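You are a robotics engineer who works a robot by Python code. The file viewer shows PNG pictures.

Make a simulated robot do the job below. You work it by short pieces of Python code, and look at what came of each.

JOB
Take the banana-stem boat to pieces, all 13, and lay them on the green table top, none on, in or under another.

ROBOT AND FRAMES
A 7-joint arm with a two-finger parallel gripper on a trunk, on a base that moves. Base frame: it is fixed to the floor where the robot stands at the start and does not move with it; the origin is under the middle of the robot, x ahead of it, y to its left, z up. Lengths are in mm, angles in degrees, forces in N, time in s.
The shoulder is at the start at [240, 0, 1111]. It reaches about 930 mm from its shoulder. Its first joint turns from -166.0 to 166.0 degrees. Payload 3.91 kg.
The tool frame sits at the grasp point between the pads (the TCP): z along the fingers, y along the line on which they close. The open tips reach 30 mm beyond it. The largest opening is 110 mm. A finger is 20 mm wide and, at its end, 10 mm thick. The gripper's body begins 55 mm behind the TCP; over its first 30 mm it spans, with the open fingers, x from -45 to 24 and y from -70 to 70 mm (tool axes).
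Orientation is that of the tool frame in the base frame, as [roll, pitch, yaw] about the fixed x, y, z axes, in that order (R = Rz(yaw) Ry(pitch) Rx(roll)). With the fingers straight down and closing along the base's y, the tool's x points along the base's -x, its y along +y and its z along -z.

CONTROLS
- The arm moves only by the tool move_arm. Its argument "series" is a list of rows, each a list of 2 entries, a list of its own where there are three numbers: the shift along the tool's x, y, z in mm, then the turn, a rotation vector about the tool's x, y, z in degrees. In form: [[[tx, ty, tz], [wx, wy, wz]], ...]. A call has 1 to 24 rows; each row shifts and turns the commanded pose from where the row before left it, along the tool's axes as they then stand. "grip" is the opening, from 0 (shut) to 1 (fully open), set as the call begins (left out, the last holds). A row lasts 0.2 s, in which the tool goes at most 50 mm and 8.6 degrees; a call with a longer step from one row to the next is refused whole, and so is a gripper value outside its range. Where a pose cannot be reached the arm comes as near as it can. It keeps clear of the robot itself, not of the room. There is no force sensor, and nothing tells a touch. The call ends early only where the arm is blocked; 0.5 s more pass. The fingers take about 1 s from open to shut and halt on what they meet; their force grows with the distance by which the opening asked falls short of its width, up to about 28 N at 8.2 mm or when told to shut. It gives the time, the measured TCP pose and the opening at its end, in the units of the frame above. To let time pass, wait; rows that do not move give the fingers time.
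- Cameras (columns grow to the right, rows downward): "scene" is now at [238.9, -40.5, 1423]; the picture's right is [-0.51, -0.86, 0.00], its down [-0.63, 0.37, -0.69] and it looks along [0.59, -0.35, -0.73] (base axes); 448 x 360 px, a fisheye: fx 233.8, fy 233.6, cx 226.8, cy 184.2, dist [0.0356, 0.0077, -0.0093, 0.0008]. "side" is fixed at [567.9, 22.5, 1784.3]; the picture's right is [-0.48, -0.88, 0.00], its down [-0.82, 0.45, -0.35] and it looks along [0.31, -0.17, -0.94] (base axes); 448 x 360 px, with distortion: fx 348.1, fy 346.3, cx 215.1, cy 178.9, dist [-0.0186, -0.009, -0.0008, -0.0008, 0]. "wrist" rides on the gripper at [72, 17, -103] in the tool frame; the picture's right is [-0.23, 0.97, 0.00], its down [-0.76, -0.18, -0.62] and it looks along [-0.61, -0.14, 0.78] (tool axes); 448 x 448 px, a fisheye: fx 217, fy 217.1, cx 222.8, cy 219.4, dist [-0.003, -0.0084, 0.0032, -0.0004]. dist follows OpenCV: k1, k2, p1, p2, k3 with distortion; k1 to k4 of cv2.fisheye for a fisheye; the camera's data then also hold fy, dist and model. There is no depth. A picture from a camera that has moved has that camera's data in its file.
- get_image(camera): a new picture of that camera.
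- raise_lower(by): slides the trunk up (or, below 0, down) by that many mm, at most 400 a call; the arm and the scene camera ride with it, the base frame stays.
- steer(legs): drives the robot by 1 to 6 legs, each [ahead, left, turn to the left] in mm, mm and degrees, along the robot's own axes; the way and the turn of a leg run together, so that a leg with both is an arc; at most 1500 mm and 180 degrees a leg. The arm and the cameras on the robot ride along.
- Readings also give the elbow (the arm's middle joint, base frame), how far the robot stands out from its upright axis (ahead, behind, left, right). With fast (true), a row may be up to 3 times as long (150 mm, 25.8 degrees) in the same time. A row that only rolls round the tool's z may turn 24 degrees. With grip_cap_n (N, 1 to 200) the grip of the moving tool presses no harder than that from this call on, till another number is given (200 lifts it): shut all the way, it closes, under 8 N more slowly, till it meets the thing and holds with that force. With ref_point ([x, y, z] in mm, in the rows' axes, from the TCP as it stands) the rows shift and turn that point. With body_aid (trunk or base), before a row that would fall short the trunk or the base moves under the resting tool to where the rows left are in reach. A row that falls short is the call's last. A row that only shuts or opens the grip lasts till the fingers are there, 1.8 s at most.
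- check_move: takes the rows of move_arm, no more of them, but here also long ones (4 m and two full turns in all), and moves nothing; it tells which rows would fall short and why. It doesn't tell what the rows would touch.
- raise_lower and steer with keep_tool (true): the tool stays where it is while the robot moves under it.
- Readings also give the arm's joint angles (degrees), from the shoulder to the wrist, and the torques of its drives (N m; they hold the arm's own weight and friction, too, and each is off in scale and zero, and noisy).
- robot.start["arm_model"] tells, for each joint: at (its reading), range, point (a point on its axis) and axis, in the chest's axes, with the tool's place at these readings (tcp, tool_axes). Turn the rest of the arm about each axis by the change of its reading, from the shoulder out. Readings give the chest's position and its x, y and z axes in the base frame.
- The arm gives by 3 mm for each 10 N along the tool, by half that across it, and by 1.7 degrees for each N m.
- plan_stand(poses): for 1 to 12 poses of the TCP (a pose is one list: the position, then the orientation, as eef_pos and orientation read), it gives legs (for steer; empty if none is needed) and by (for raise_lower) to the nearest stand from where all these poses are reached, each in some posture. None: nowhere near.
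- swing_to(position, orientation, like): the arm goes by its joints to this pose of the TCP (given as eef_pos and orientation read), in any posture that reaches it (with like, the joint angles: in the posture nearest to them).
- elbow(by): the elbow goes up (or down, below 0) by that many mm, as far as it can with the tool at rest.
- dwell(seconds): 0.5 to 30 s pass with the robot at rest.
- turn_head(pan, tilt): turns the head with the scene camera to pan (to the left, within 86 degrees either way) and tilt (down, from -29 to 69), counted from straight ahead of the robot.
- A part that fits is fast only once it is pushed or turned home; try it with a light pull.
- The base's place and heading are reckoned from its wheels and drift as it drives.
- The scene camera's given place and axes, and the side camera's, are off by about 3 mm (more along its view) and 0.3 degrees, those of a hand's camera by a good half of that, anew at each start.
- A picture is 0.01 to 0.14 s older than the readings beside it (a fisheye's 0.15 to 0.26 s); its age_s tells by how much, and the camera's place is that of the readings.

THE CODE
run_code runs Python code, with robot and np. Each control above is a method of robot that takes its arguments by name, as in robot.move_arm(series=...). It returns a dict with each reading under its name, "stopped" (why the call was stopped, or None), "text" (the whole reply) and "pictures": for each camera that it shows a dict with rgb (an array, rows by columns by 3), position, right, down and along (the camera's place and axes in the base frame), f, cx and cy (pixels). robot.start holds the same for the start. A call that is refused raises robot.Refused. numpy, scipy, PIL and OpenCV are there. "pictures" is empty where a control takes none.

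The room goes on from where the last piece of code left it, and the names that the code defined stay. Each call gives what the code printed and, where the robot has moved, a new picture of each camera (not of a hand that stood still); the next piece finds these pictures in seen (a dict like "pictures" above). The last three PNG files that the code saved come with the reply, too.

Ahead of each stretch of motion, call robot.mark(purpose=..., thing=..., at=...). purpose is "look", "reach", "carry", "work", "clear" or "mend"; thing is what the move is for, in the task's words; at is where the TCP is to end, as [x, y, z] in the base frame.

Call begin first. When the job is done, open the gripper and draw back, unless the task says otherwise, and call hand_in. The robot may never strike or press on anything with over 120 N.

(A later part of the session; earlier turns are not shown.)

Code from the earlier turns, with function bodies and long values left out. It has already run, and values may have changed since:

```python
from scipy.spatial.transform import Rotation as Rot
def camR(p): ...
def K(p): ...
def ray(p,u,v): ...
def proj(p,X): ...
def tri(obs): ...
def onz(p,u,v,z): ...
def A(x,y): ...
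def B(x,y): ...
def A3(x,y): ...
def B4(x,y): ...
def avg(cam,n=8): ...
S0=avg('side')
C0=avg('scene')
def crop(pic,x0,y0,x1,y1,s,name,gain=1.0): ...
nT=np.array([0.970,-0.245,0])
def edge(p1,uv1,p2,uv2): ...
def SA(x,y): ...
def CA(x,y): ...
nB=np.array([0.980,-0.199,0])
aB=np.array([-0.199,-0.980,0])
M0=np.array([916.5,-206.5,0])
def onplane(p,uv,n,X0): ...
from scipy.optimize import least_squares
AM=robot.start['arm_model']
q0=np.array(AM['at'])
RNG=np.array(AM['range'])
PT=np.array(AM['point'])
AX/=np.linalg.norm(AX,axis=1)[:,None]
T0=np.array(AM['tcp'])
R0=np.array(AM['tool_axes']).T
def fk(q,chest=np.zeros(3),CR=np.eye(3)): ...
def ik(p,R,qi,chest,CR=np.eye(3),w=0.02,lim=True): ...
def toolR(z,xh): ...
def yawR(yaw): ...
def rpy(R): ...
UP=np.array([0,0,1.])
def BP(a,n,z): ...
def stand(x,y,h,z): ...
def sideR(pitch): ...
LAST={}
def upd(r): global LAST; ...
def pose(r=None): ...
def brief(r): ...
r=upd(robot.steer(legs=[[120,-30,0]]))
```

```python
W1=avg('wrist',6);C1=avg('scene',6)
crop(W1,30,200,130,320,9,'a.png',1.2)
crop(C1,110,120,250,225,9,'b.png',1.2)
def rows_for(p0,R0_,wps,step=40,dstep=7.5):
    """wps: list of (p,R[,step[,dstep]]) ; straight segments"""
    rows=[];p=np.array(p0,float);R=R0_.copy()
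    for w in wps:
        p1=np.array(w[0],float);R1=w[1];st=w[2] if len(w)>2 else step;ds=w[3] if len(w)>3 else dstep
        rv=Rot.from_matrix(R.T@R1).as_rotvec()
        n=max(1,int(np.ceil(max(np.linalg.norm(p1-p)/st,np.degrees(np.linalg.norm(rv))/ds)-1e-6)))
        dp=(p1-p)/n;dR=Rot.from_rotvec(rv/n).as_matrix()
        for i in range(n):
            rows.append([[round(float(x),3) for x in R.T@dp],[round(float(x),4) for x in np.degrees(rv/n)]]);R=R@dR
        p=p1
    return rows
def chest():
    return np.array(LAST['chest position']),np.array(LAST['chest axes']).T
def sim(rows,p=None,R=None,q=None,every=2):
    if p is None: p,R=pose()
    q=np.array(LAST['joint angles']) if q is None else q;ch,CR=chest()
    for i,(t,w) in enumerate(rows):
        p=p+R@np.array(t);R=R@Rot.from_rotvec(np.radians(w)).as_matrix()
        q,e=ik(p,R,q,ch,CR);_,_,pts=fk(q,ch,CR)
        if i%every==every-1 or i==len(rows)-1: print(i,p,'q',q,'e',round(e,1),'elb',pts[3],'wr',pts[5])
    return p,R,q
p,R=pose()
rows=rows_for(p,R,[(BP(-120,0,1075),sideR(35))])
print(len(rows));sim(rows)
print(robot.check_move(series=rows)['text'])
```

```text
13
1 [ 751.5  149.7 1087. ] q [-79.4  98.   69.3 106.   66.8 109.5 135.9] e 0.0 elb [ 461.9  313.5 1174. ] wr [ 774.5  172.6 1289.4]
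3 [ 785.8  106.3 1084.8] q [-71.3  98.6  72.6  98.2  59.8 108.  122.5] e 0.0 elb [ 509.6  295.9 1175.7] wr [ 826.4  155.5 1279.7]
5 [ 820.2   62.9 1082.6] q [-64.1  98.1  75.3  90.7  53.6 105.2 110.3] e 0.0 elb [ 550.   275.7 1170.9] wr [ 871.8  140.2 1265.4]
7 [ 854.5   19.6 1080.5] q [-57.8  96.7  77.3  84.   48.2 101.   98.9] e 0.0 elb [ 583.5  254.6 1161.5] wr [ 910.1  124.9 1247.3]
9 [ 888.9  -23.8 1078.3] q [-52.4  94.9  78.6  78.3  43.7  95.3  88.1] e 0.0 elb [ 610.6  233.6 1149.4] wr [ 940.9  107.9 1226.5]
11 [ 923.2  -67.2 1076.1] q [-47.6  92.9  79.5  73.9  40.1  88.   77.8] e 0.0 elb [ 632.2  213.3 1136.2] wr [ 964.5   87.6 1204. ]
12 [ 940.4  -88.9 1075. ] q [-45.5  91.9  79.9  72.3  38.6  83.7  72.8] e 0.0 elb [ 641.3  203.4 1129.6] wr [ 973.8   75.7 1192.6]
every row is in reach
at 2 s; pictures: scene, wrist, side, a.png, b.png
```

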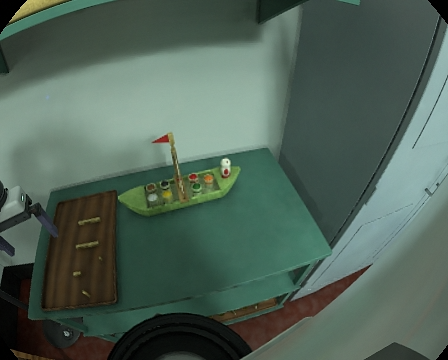

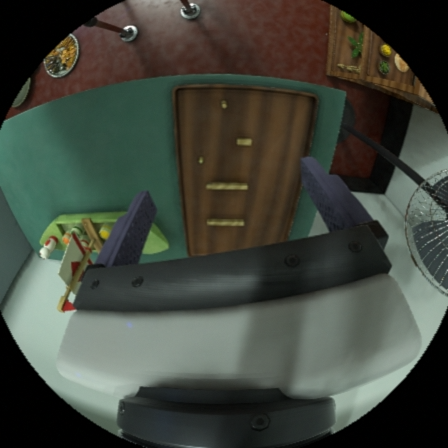

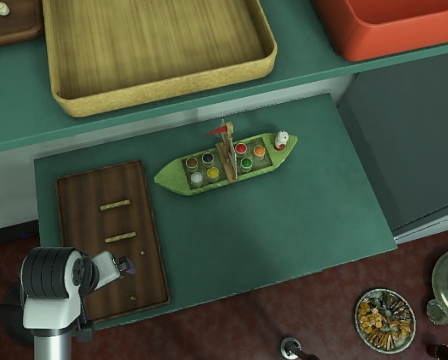

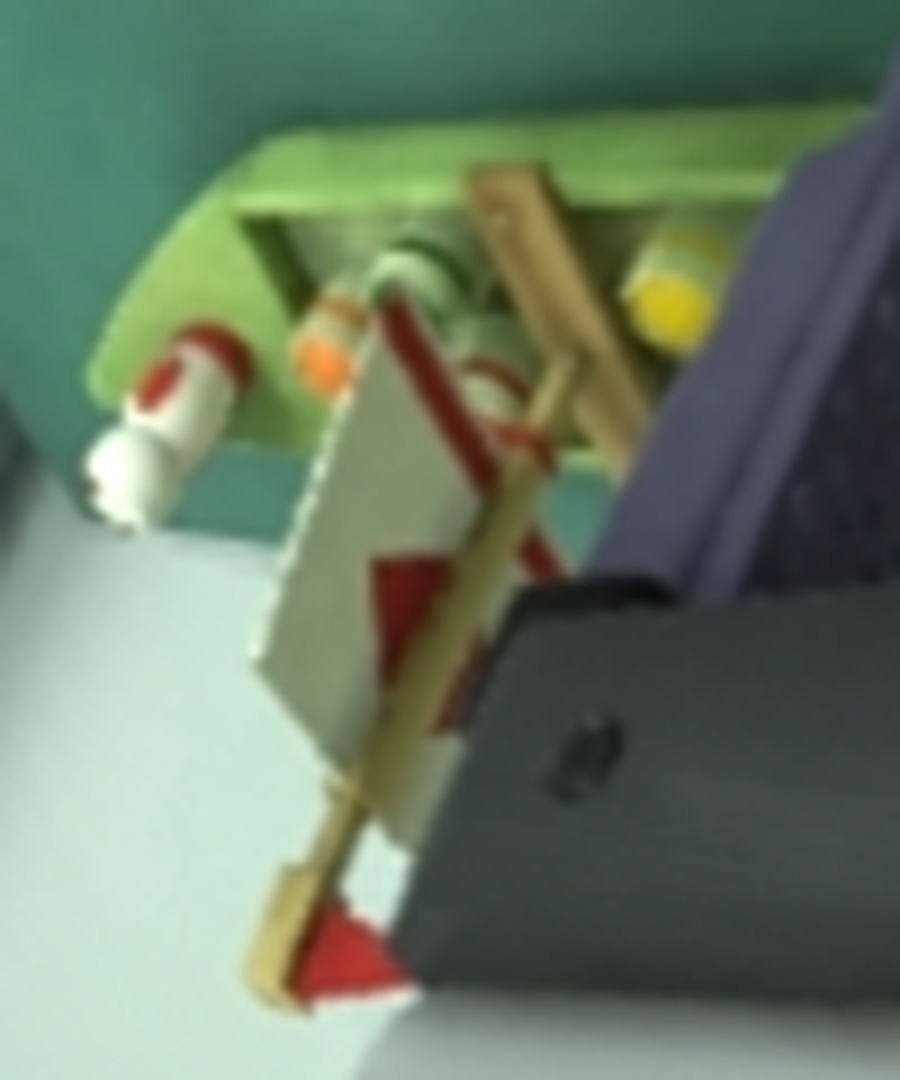

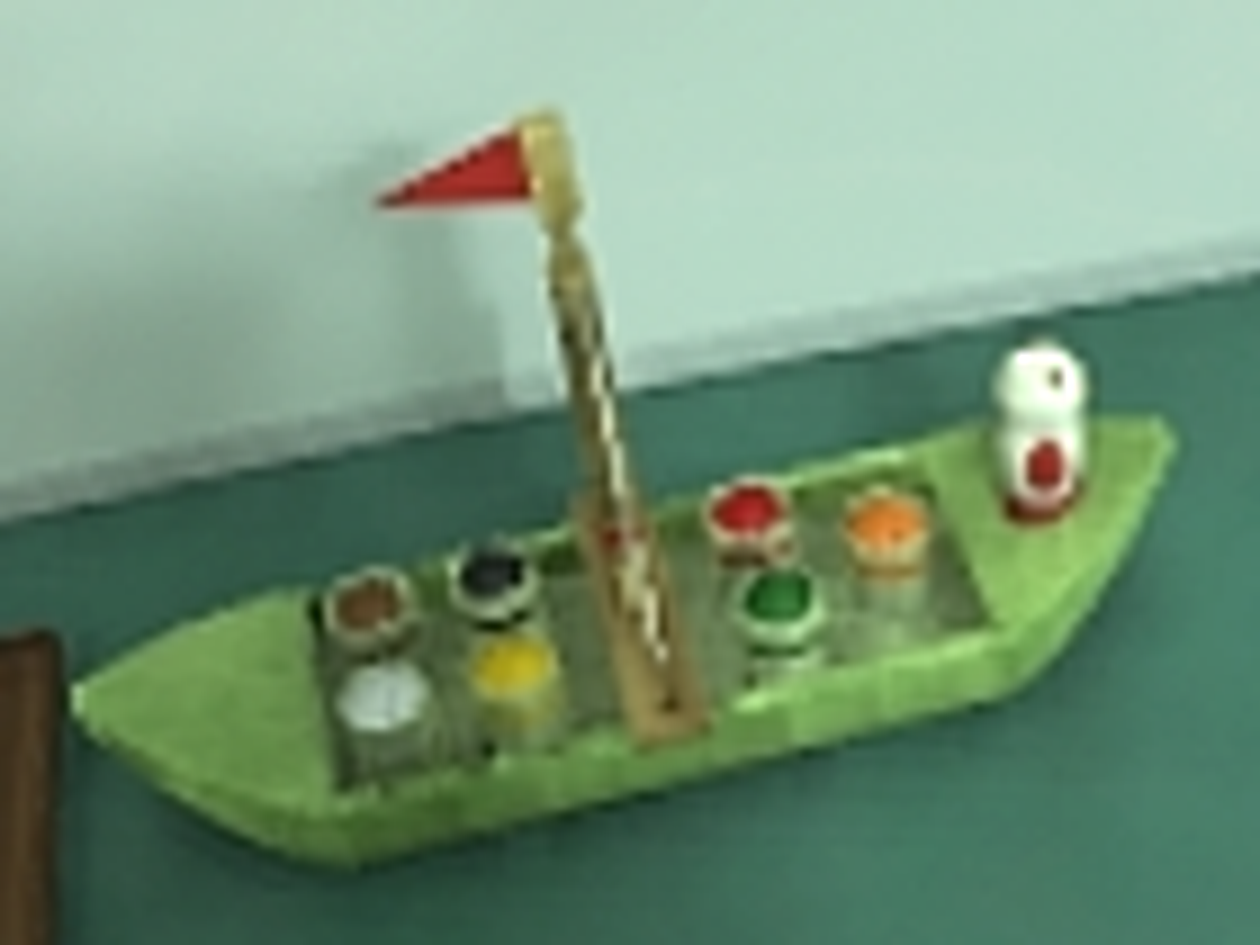

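```python
CMD=[None,None]
def go(wps,grip=None,step=40,dstep=7.5,hold=0,start=None,show=True,**kw):
    p,R=start if start is not None else (CMD if CMD[0] is not None else pose())
    rows=rows_for(p,R,wps,step,dstep)+[[[0,0,0],[0,0,0]]]*hold
    assert len(rows)<=24,len(rows)
    if grip is not None: kw['grip']=grip
    r=upd(robot.move_arm(series=rows,**kw))
    if wps: CMD[0]=np.array(wps[-1][0],float);CMD[1]=wps[-1][1]
    pm,Rm=pose()
    if show:
        brief(r);print('err',pm-CMD[0],np.degrees(Rot.from_matrix(Rm@CMD[1].T).as_rotvec()))
    return r
robot.mark(purpose='reach',thing='flag of the boat',at=[float(x) for x in BP(-12,0,1051)])
r=go([(BP(-110,0,1075),sideR(35))],grip=0.42)
W2=avg('wrist',6)
crop(W2,100,20,360,280,4,'a.png',1.2)
```

```text
{'stopped': None, 'time_s': 4.7, 'eef_pos': [935.2, -97.3, 1076.0], 'orientation': [-179.9, -55.0, -101.8], 'grip_width': 46.4, 'joint angles': [-46.2, 96.0, 85.1, 73.9, 32.7, 80.3, 75.2], 'joint torques': [-0.34, 17.01, -8.96, 0.03, -0.82, -0.36, -0.08], 'elbow': [636.3, 205.1, 1149.6], 'chest position': [264.9, -29.2, 1111.2]}
err [-3.2  1.4  1. ] [-0.  -0.1 -0.2]
at 5 s; pictures: scene, wrist, side, a.png
```

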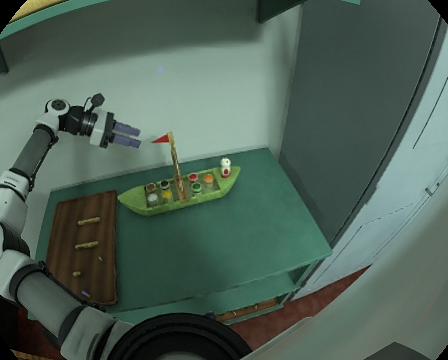

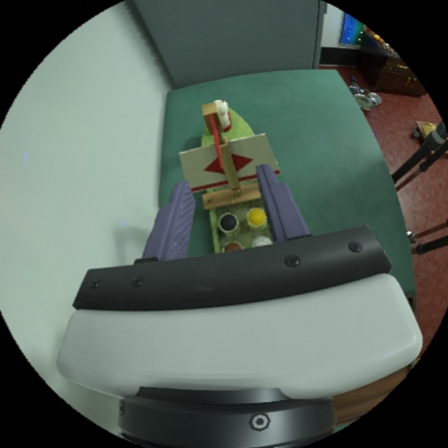

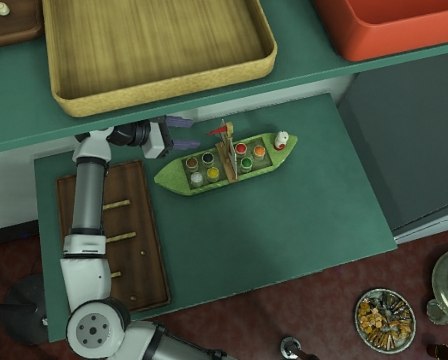

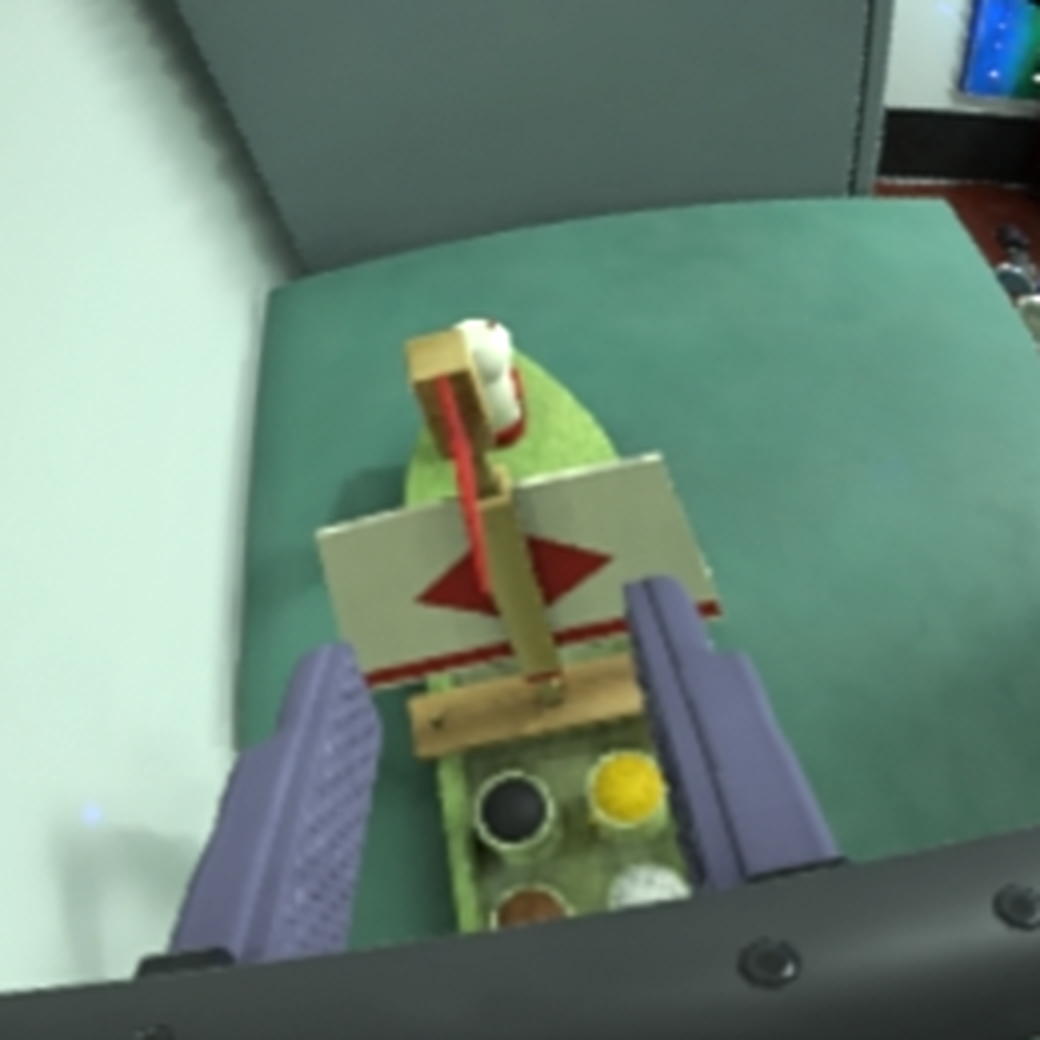

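```python
r=robot.get_image(camera='wrist');print(r['text']);print(r.keys())
crop(W2,170,90,290,230,9,'a.png',1.2)
C2=avg('scene',6);S2=avg('side',6)
crop(C2,100,110,200,210,11,'b.png',1.1)
crop(S2,150,105,250,185,11,'c.png',1.3)
print({k:v for k,v in W2.items() if k!='rgb'})
```

```text
taken
dict_keys(['stopped', 'text', 'taken', 'pictures'])
{'position': array([ 926.7,  -50.7, 1194.3]), 'right': array([-0.9,  0.3, -0.2]), 'down': array([ 0.4,  0.9, -0.3]), 'along': array([ 0.1, -0.3, -0.9]), 'f': 217.0, 'cx': 222.8, 'cy': 219.4, 'fy': 217.1, 'dist': array([-0., -0.,  0., -0.]), 'model': 'fisheye', 'age_s': 0.199}
at 5 s; pictures: a.png, b.png, c.png
```

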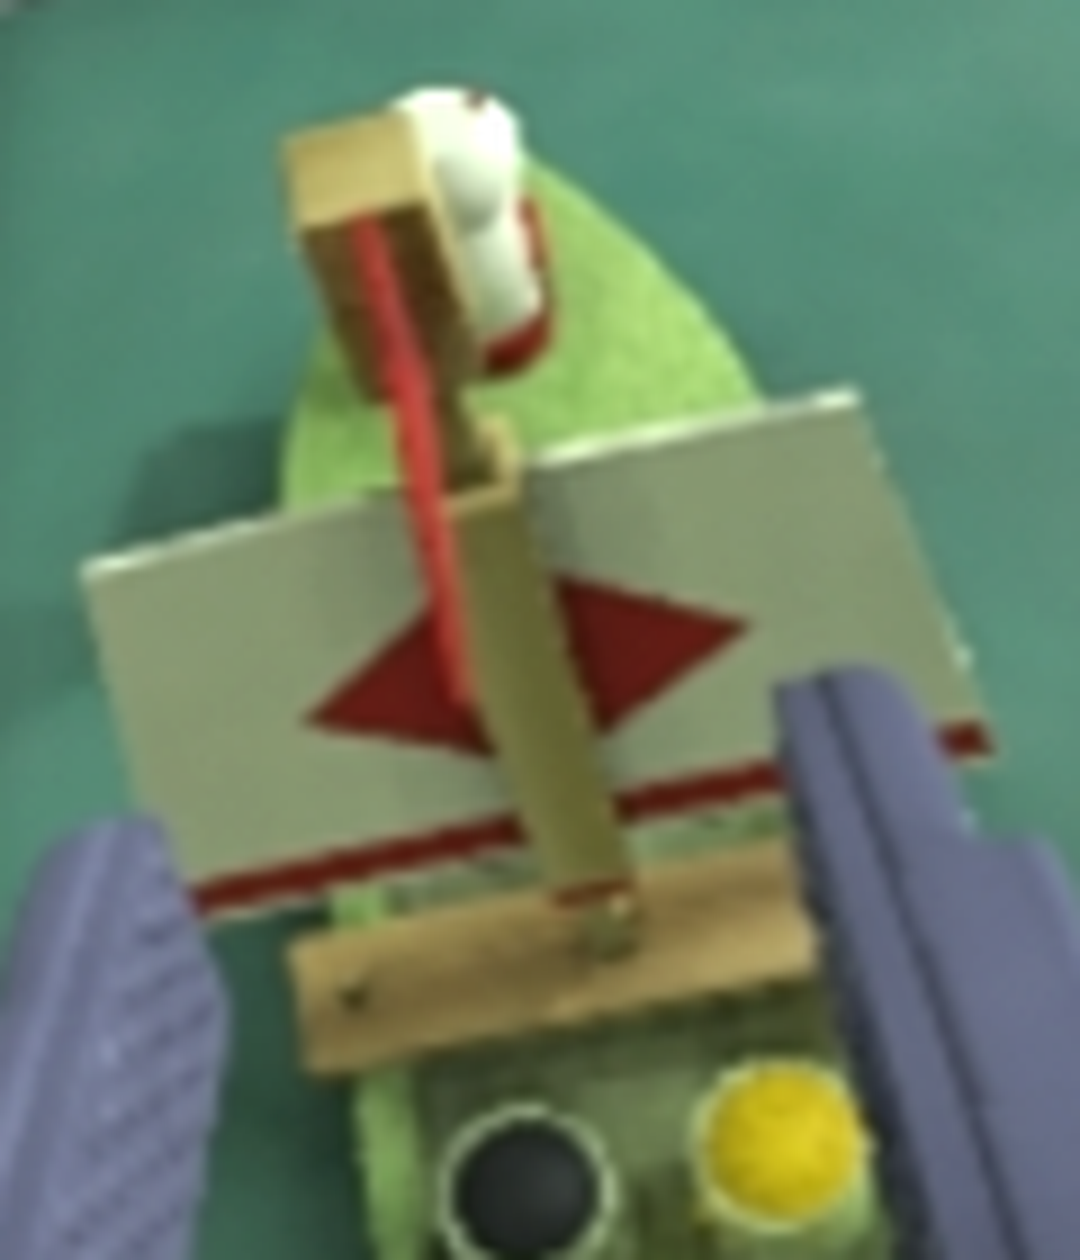

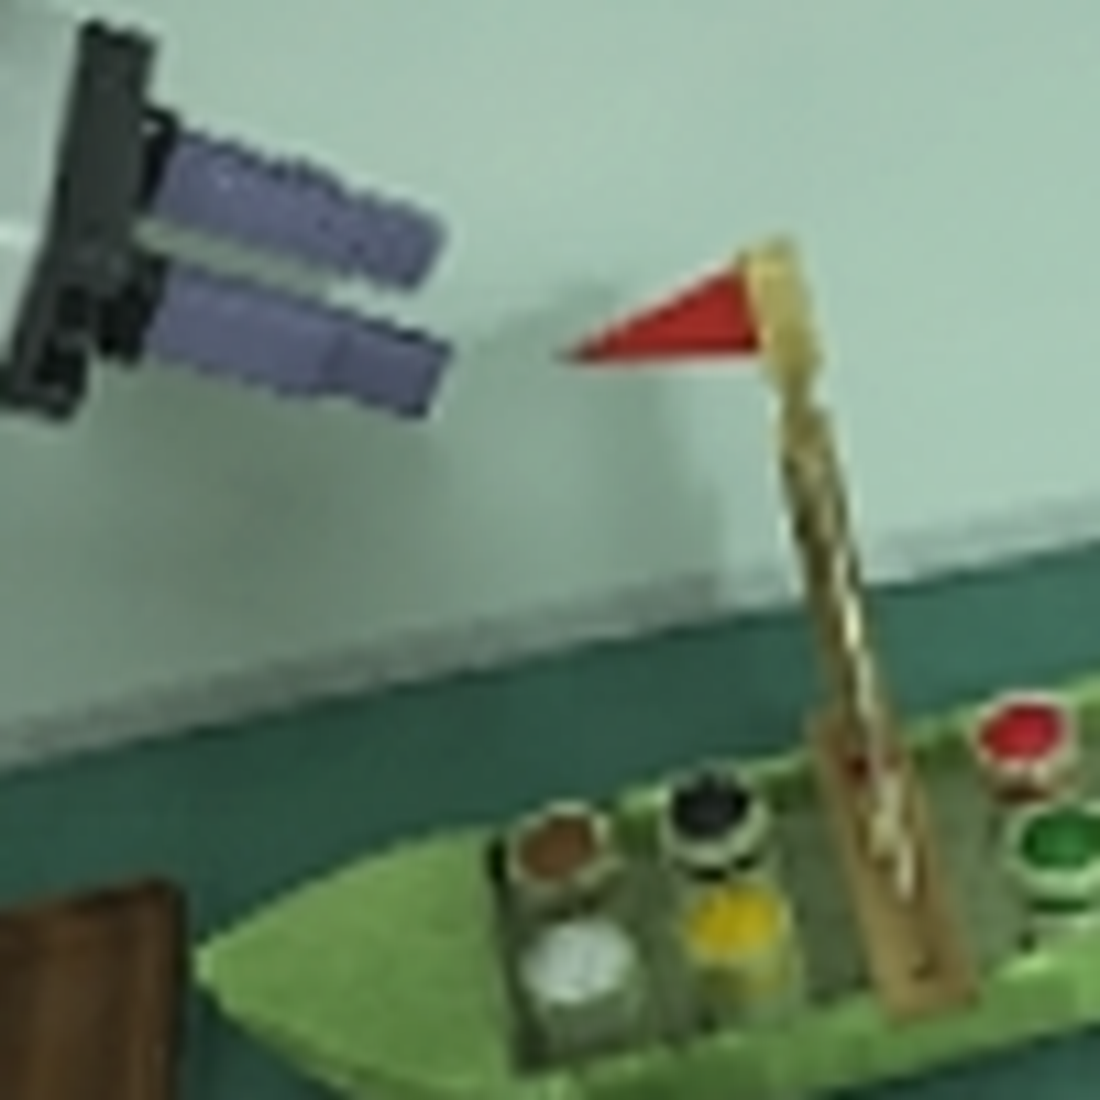

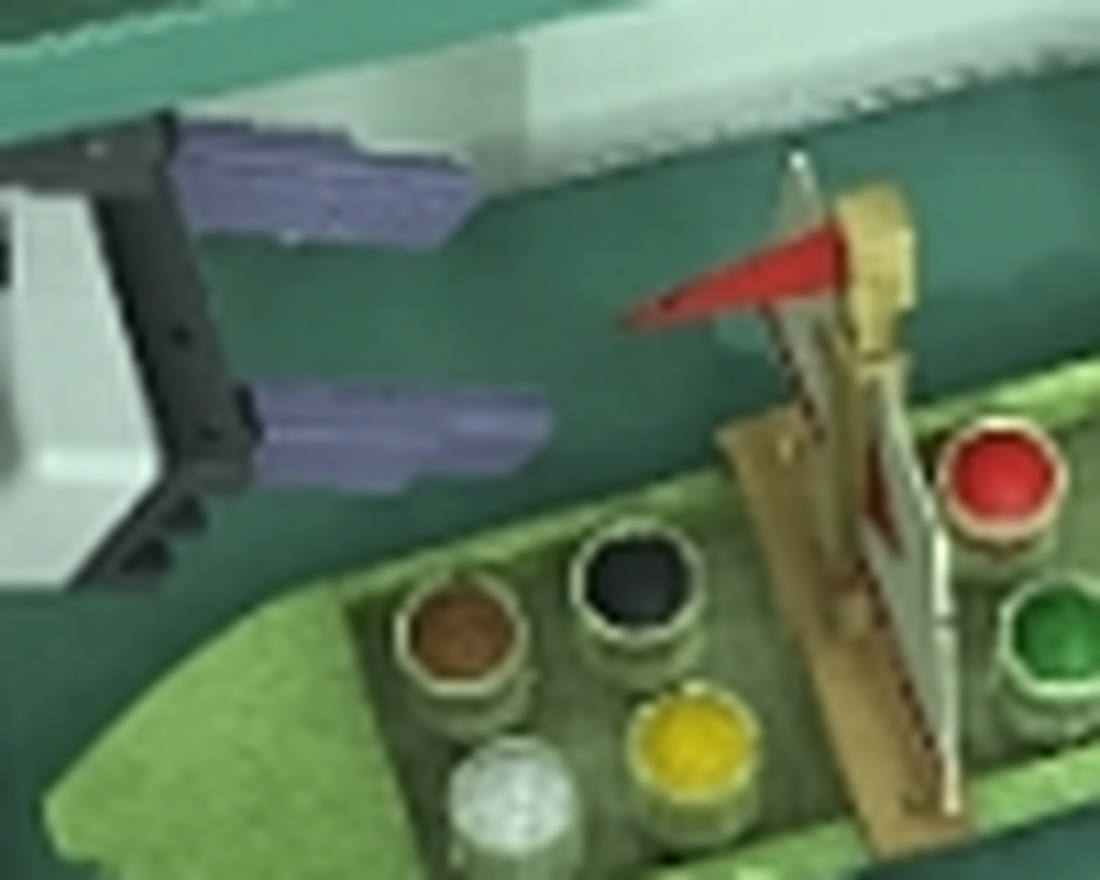

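```python
def Wc(x,y): return (170+x/9-.5,90+y/9-.5)
def Cc(x,y): return (100+x/11-.5,110+y/11-.5)
def Sc(x,y): return (150+x/11-.5,105+y/11-.5)
def W1c(x,y): return (30+x/9-.5,200+y/9-.5)
def bc(X): d=np.array(X)-M0;return np.array([d@aB,d@nB,d[2]])
def rep(k,obs):
    X,e=tri(obs);print(f'{k:14s}',X,'boat',bc(X),np.round(e,1));return X
rep('captop W+C',[(W2,Wc(357,170)),(C2,Cc(768,252))])
rep('captop W+S',[(W2,Wc(357,170)),(S2,Sc(872,215))])
rep('flagtip W+C',[(W2,Wc(470,715)),(C2,Cc(555,358))])
rep('flagtip W+S',[(W2,Wc(470,715)),(S2,Sc(615,328))])
rep('black W+C',[(W2,Wc(527,1190)),(C2,Cc(712,812))])
rep('black W+S',[(W2,Wc(527,1190)),(S2,Sc(636,582))])
rep('yellow W+C',[(W2,Wc(781,1143)),(C2,Cc(738,922))])
rep('yellow W+S',[(W2,Wc(781,1143)),(S2,Sc(694,745))])
rep('sailNT W+S',[(W2,Wc(858,395)),(S2,Sc(940,535))])
rep('sailNT W+W1',[(W2,Wc(858,395)),(W1,W1c(255,662))])
rep('sailFT W+S',[(W2,Wc(82,570)),(S2,Sc(797,155))])
rep('sailNB W+S',[(W2,Wc(995,752)),(S2,Sc(953,812))])
rep('sailNB W+W1',[(W2,Wc(995,752)),(W1,W1c(388,292))])
rep('mastfoot W+W1',[(W2,Wc(608,935)),(W1,W1c(567,365))])
rep('mastfoot W+S',[(W2,Wc(608,935)),(S2,Sc(853,622))])
rep('thw FL W+S',[(W2,Wc(310,1075)),(S2,Sc(718,435))])
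for z in (1054,1058,1062):
    print(z,[bc(onz(W2,*Wc(*uv),z)) for uv in [(283,138),(405,108),(428,200),(300,228)]])
for z in (1000,1005,1010):
    print('sleeve',z,[bc(onz(W2,*Wc(*uv),z)) for uv in [(505,418),(521,497),(450,515)]])
p,R=pose()
ft=[p+R@np.array([x,y,30]) for y in (-23.2,23.2) for x in (-10,10)]
print('fingertips in wrist',(proj(W2,ft)+.5-[170,90])*9)
print('scene',(proj(C2,ft)+.5-[100,110])*11)
print('side',(proj(S2,ft)+.5-[150,105])*11)
```

```text
captop W+C     [ 916.1 -203.2 1055.6] boat [  -3.1   -1.  1055.6] [2.6 0.8]
captop W+S     [ 916.4 -205.9 1051.6] boat [  -0.5   -0.2 1051.6] [1.9 0.7]
flagtip W+C    [ 926.5 -144.7 1040.2] boat [ -62.6   -2.5 1040.2] [1.6 0.5]
flagtip W+S    [ 927.  -147.4 1035.7] boat [ -60.    -1.5 1035.7] [1.8 0.6]
black W+C      [ 948.7 -159.7  843.8] boat [-52.3  22.2 843.8] [0.5 0.2]
black W+S      [ 948.8 -160.2  846. ] boat [-51.8  22.4 846. ] [0.2 0.1]
yellow W+C     [ 901.1 -150.7  842.7] boat [-51.6 -26.2 842.7] [0.3 0.1]
yellow W+S     [ 901.2 -151.9  842.1] boat [-50.5 -25.9 842.1] [0.2 0.1]
sailNT W+S     [ 865.2 -196.6  993.7] boat [  0.5 -52.2 993.7] [1.2 0.5]
sailNT W+W1    [ 864.6 -196.3  990.3] boat [  0.4 -52.9 990.3] [1.1 0.6]
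sailFT W+S     [ 967.1 -217.   993.1] boat [  0.2  51.7 993.1] [1.3 0.6]
sailNB W+S     [ 840.4 -193.7  879.6] boat [  2.6 -77.2 879.6] [0.1 0.1]
sailNB W+W1    [ 841.7 -191.   886.2] boat [ -0.3 -76.4 886.2] [0.3 0.2]
mastfoot W+W1  [ 915.6 -208.5  833.3] boat [  2.1  -0.5 833.3] [0.6 0.4]
mastfoot W+S   [ 916.3 -209.3  830.1] boat [  2.8   0.4 830.1] [0.2 0.1]
thw FL W+S     [ 983.  -204.2  831.9] boat [-15.5  64.7 831.9] [0.1 0.1]
1054 [array([   3.2,    5.1, 1054. ]), array([   3.1,   -8. , 1054. ]), array([ -11.6,   -8.6, 1054. ]), array([ -11.1,    4.5, 1054. ])]
1058 [array([  -1.3,    4.4, 1058. ]), array([  -1.4,   -8.3, 1058. ]), array([ -15.7,   -9. , 1058. ]), array([ -15.2,    3.7, 1058. ])]
1062 [array([  -5.8,    3.6, 1062. ]), array([  -5.9,   -8.7, 1062. ]), array([ -19.7,   -9.3, 1062. ]), array([ -19.3,    3. , 1062. ])]
sleeve 1000 [array([   1.6,   -8.6, 1000. ]), array([ -11.2,   -8.8, 1000. ]), array([ -11.6,    0.2, 1000. ])]
sleeve 1005 [array([  -2.4,   -8.9, 1005. ]), array([ -14.9,   -9.1, 1005. ]), array([ -15.3,   -0.4, 1005. ])]
sleeve 1010 [array([  -6.4,   -9.2, 1010. ]), array([ -18.6,   -9.4, 1010. ]), array([ -18.9,   -0.9, 1010. ])]
fingertips in wrist [[ 220.9 1003.3]
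 [ 145.4  795.2]
 [ 778.3  894.6]
 [ 738.9  670.3]]
scene [[430.2 308.7]
 [458.3 247.6]
 [436.4 409.3]
 [465.7 346.1]]
side [[442.4 257.9]
 [489.  206.6]
 [501.  441.3]
 [549.6 392.2]]
at 5 s; pictures: none, as the robot has not moved
```

```python
CMD[0],CMD[1]=pose()
robot.mark(purpose='reach',thing='flag of the boat',at=[float(x) for x in BP(-26,-0.5,1038)])
r=go([(BP(-50,-0.5,1040),sideR(0)),(BP(-26,-0.5,1038),sideR(0),12)],grip=0.33)
W3=avg('wrist',4);C3=avg('scene',4);S3=avg('side',4)
crop(W3,150,120,310,280,7,'a.png',1.2)
crop(C3,130,110,210,190,12,'b.png',1.1)
crop(S3,180,105,260,165,12,'c.png',1.3)
print(bc(pose()[0]))
```

```text
{'stopped': None, 'time_s': 6.6, 'eef_pos': [925.0, -182.3, 1037.7], 'orientation': [39.7, -90.0, 39.1], 'grip_width': 36.8, 'joint angles': [-42.5, 72.8, 79.5, 77.1, 21.4, 69.6, 83.6], 'joint torques': [-0.22, 16.46, -8.7, 2.67, -0.99, -0.16, -0.14], 'elbow': [643.6, 178.9, 1011.1], 'chest position': [264.2, -30.2, 1111.9]}
err [ 3.8 -1.4 -0.3] [0.  0.  0.3]
[ -25.4    3.5 1037.7]
at 7 s; pictures: scene, wrist, side, a.png, b.png, c.png
```

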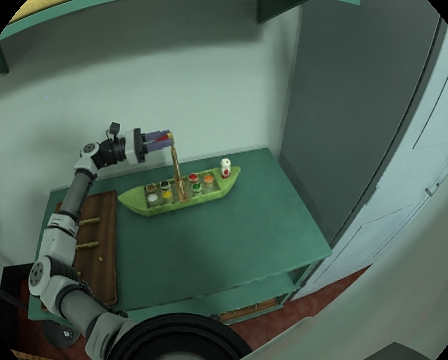

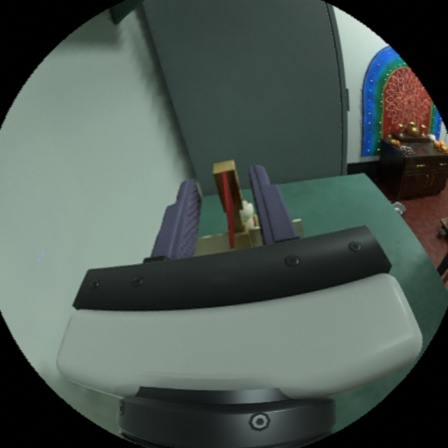

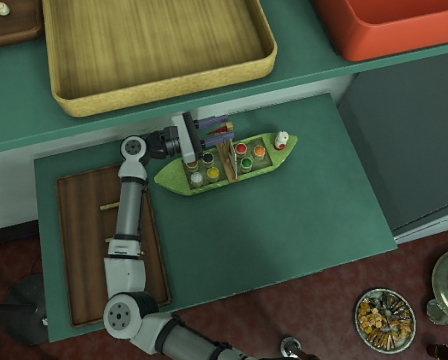

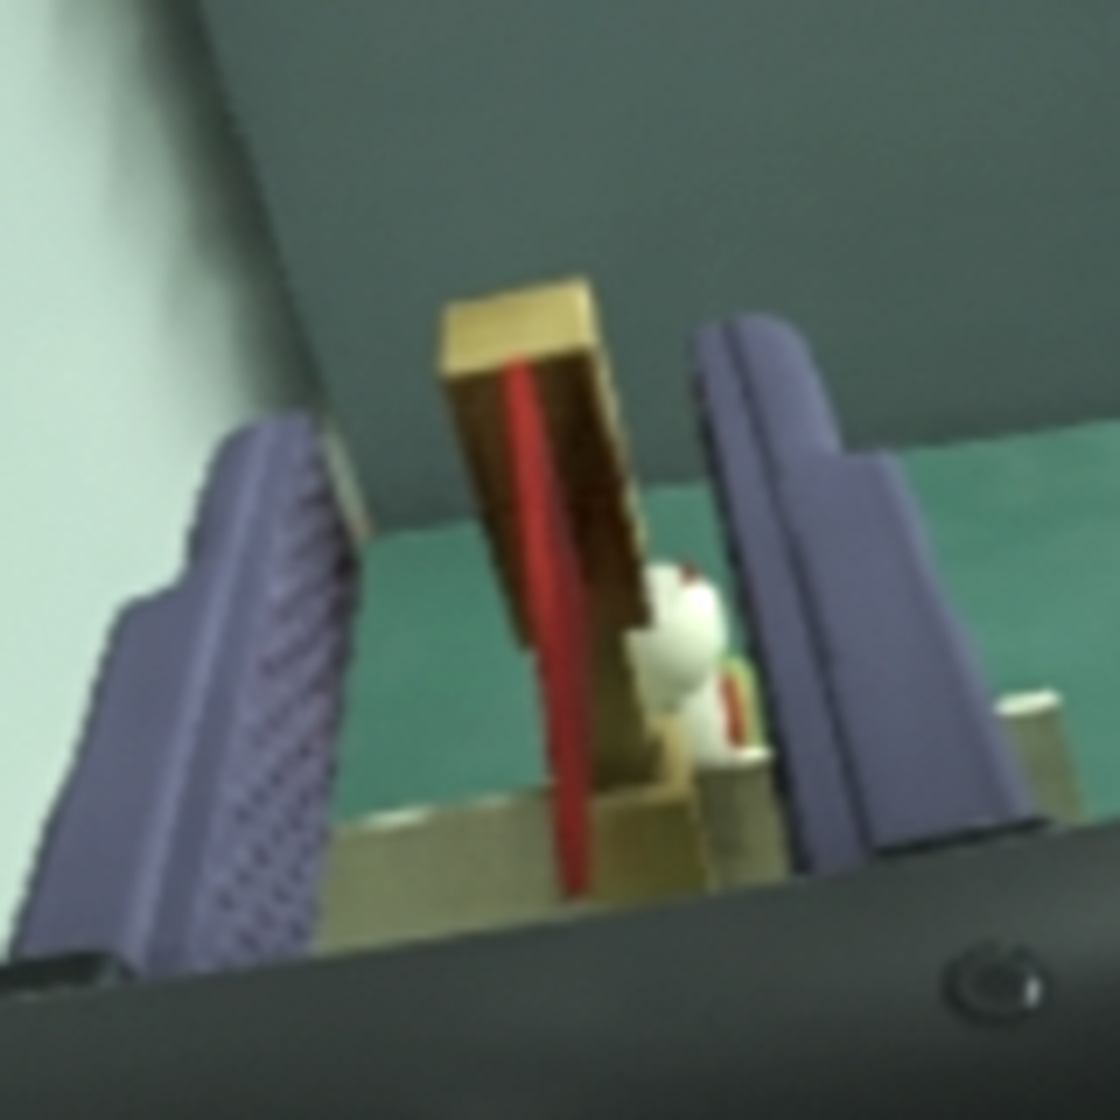

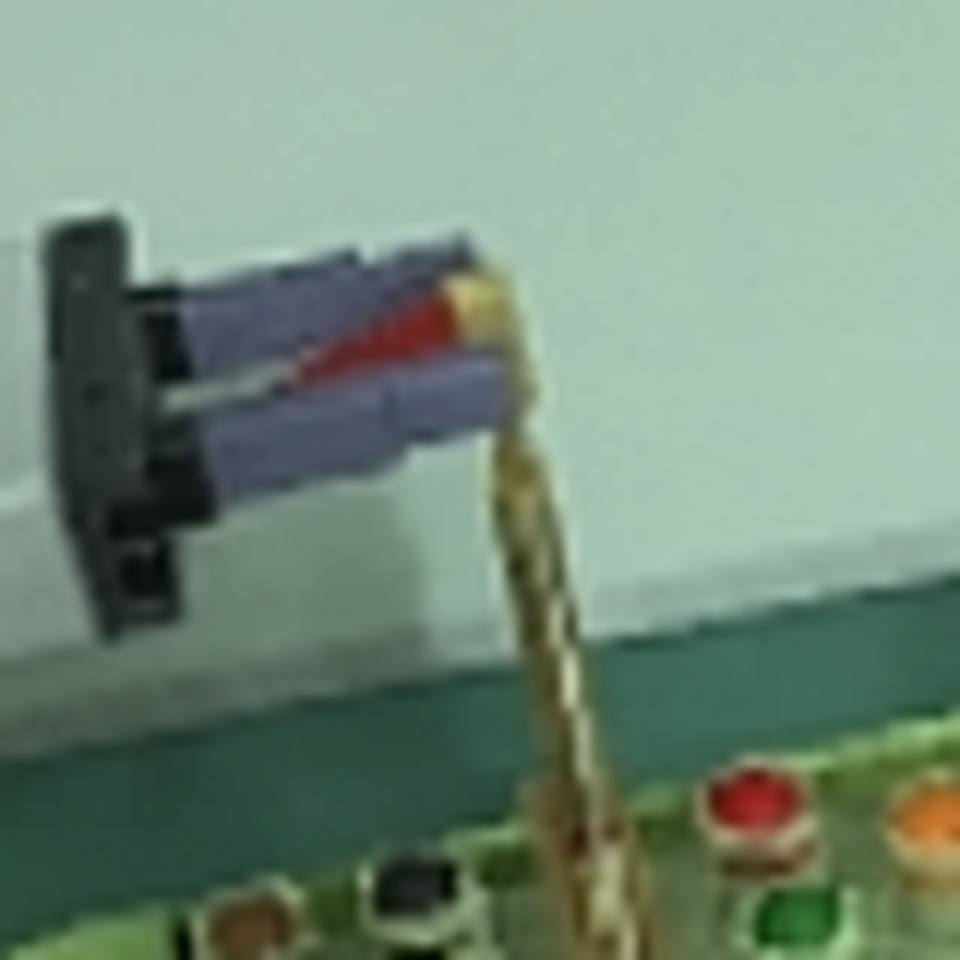

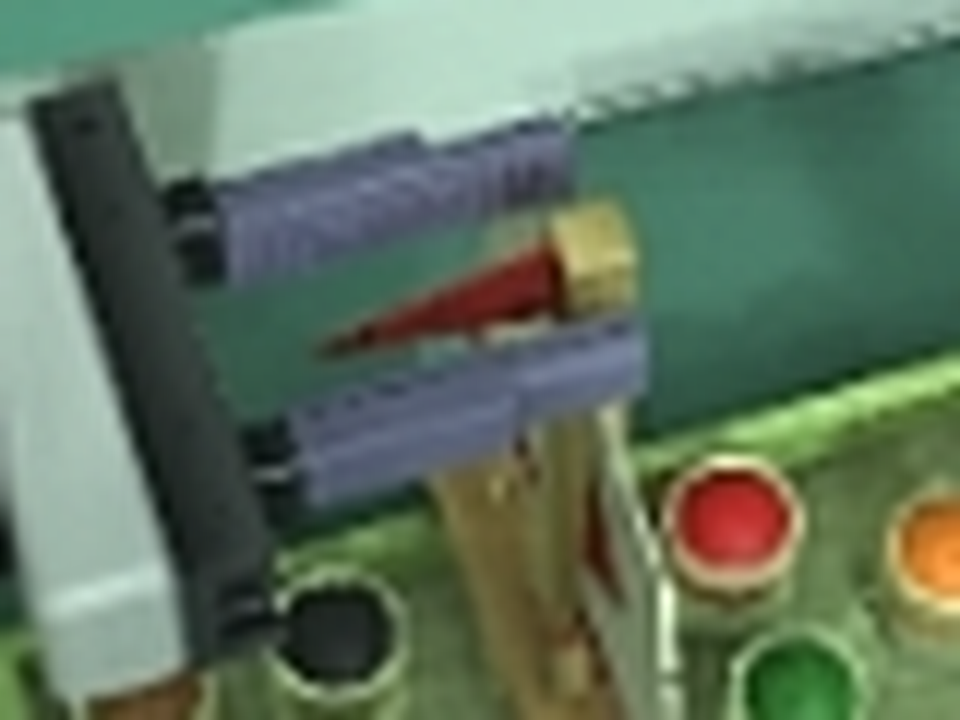

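```python
def W3c(x,y): return (150+x/7-.5,120+y/7-.5)
def tc(X,r=None):
    p,R=pose(r);return R.T@(np.array(X)-p)
c2=[(283,138),(405,108),(428,200),(300,228)];c3=[(445,305),(587,277),(597,345),(440,376)]
for a,b in zip(c2,c3):
    X=rep('corner',[(W2,Wc(*a)),(W3,W3c(*b))]);print('   tool',tc(X))
for z in (1052,1055):
    print(z,[tc(onz(W3,*W3c(*uv),z)) for uv in c3])
X=rep('captop',[(W3,W3c(517,326)),(S3,(180+590/12-.5,105+238/12-.5))]);print(tc(X))
X=rep('captop',[(W3,W3c(517,326)),(C3,(130+478/12-.5,110+282/12-.5))]);print(tc(X))
p,R=pose()
ft=[p+R@np.array([x,y,30]) for y in (-18.4,18.4) for x in (-10,10)]
print('fingertips in wrist',(proj(W3,ft)+.5-[150,120])*7)
for W in (W2,W3): print(W['position'])
print(tc(W3['position']), R.T@camR(W3).T)
```

```text
corner         [ 921.4 -208.1 1056.3] boat [   0.6    5.1 1056.3] [0.4 0.6]
   tool [18.6 -1.4 26. ]
corner         [ 908.5 -205.9 1055.9] boat [   1.    -7.9 1055.9] [0.2 0.3]
   tool [18.2 11.6 26.4]
corner         [ 911.  -191.8 1055.7] boat [ -13.3   -8.3 1055.7] [0.5 0.7]
   tool [18.  11.9 12.1]
corner         [ 923.8 -194.7 1055.7] boat [ -13.     4.8 1055.7] [0.7 1.1]
   tool [18.  -1.2 12.4]
1052 [array([14.3, -3.3, 36.3]), array([14.3, 10.9, 35.8]), array([14.3, 11.1, 20. ]), array([14.3, -3.1, 20.3])]
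1055 [array([17.3, -2.2, 29. ]), array([17.3, 11.2, 28.6]), array([17.3, 11.4, 13.6]), array([17.3, -2.1, 13.9])]
captop         [ 916.3 -205.8 1053.4] boat [  -0.6   -0.3 1053.4] [0.5 0.1]
[15.7  3.9 24.8]
captop         [ 916.8 -204.3 1055.2] boat [  -2.2   -0.1 1055.2] [2.1 0.5]
[17.5  3.7 23.2]
fingertips in wrist [[360.2 569.1]
 [303.6 403.9]
 [709.  501.1]
 [675.6 325.7]]
[ 926.7  -50.7 1194.3]
[ 928.6  -79.1 1109.3]
[  71.6   16.5 -101.9] [[-0.2 -0.8 -0.6]
 [ 1.  -0.2 -0.1]
 [-0.  -0.6  0.8]]
at 7 s; pictures: none, as the robot has not moved
```

```python
CMD[0],CMD[1]=pose();CMD[1]=sideR(0)
pf=CMD[0]-4.3*nB-2*aB
r=go([(pf,sideR(0))])
r=go([],grip=0,hold=1)
robot.mark(purpose='work',thing='flag of the boat',at=[float(x) for x in pf+UP*45])
r=go([(pf+UP*14,sideR(0),3.5)])
W4=avg('wrist',2);C4=avg('scene',4);S4=avg('side',4)
crop(W4,150,120,310,280,7,'a.png',1.2)
crop(C4,110,110,250,225,9,'b.png',1.1)
crop(S4,150,105,305,205,8,'c.png',1.3)
```

```text
{'stopped': None, 'time_s': 7.2, 'eef_pos': [921.7, -180.6, 1037.4], 'orientation': [37.5, -89.9, 41.1], 'grip_width': 36.8, 'joint angles': [-43.3, 72.7, 79.6, 78.1, 21.5, 69.4, 83.3], 'joint torques': [0.03, 16.12, -8.31, 2.96, -1.02, -0.21, -0.12], 'elbow': [640.0, 183.8, 1010.1], 'chest position': [264.1, -30.1, 1111.9]}
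err [ 0.5 -1.1 -0.3] [-0.1  0.1  0.1]
{'stopped': None, 'time_s': 8.2, 'eef_pos': [921.7, -180.7, 1037.3], 'orientation': [43.0, -89.9, 35.6], 'grip_width': 14.3, 'joint angles': [-43.3, 72.7, 79.6, 78.1, 21.5, 69.4, 83.3], 'joint torques': [0.01, 16.33, -8.39, 2.81, -1.0, -0.17, -0.11], 'elbow': [640.0, 183.8, 1010.1], 'chest position': [264.2, -30.1, 1111.9]}
err [ 0.5 -1.2 -0.4] [-0.1  0.1  0.1]
{'stopped': None, 'time_s': 9.4, 'eef_pos': [920.1, -179.8, 1051.4], 'orientation': [67.7, -89.9, 11.0], 'grip_width': 14.3, 'joint angles': [-43.4, 73.6, 78.8, 78.7, 21.2, 69.1, 82.1], 'joint torques': [-0.45, 16.9, -8.83, 3.07, -1.15, -0.1, -0.15], 'elbow': [641.6, 182.7, 1018.6], 'chest position': [264.2, -30.1, 1111.9]}
err [-1.1 -0.3 -0.3] [-0.   0.1  0.2]
at 9 s; pictures: scene, wrist, side, a.png, b.png, c.png
```

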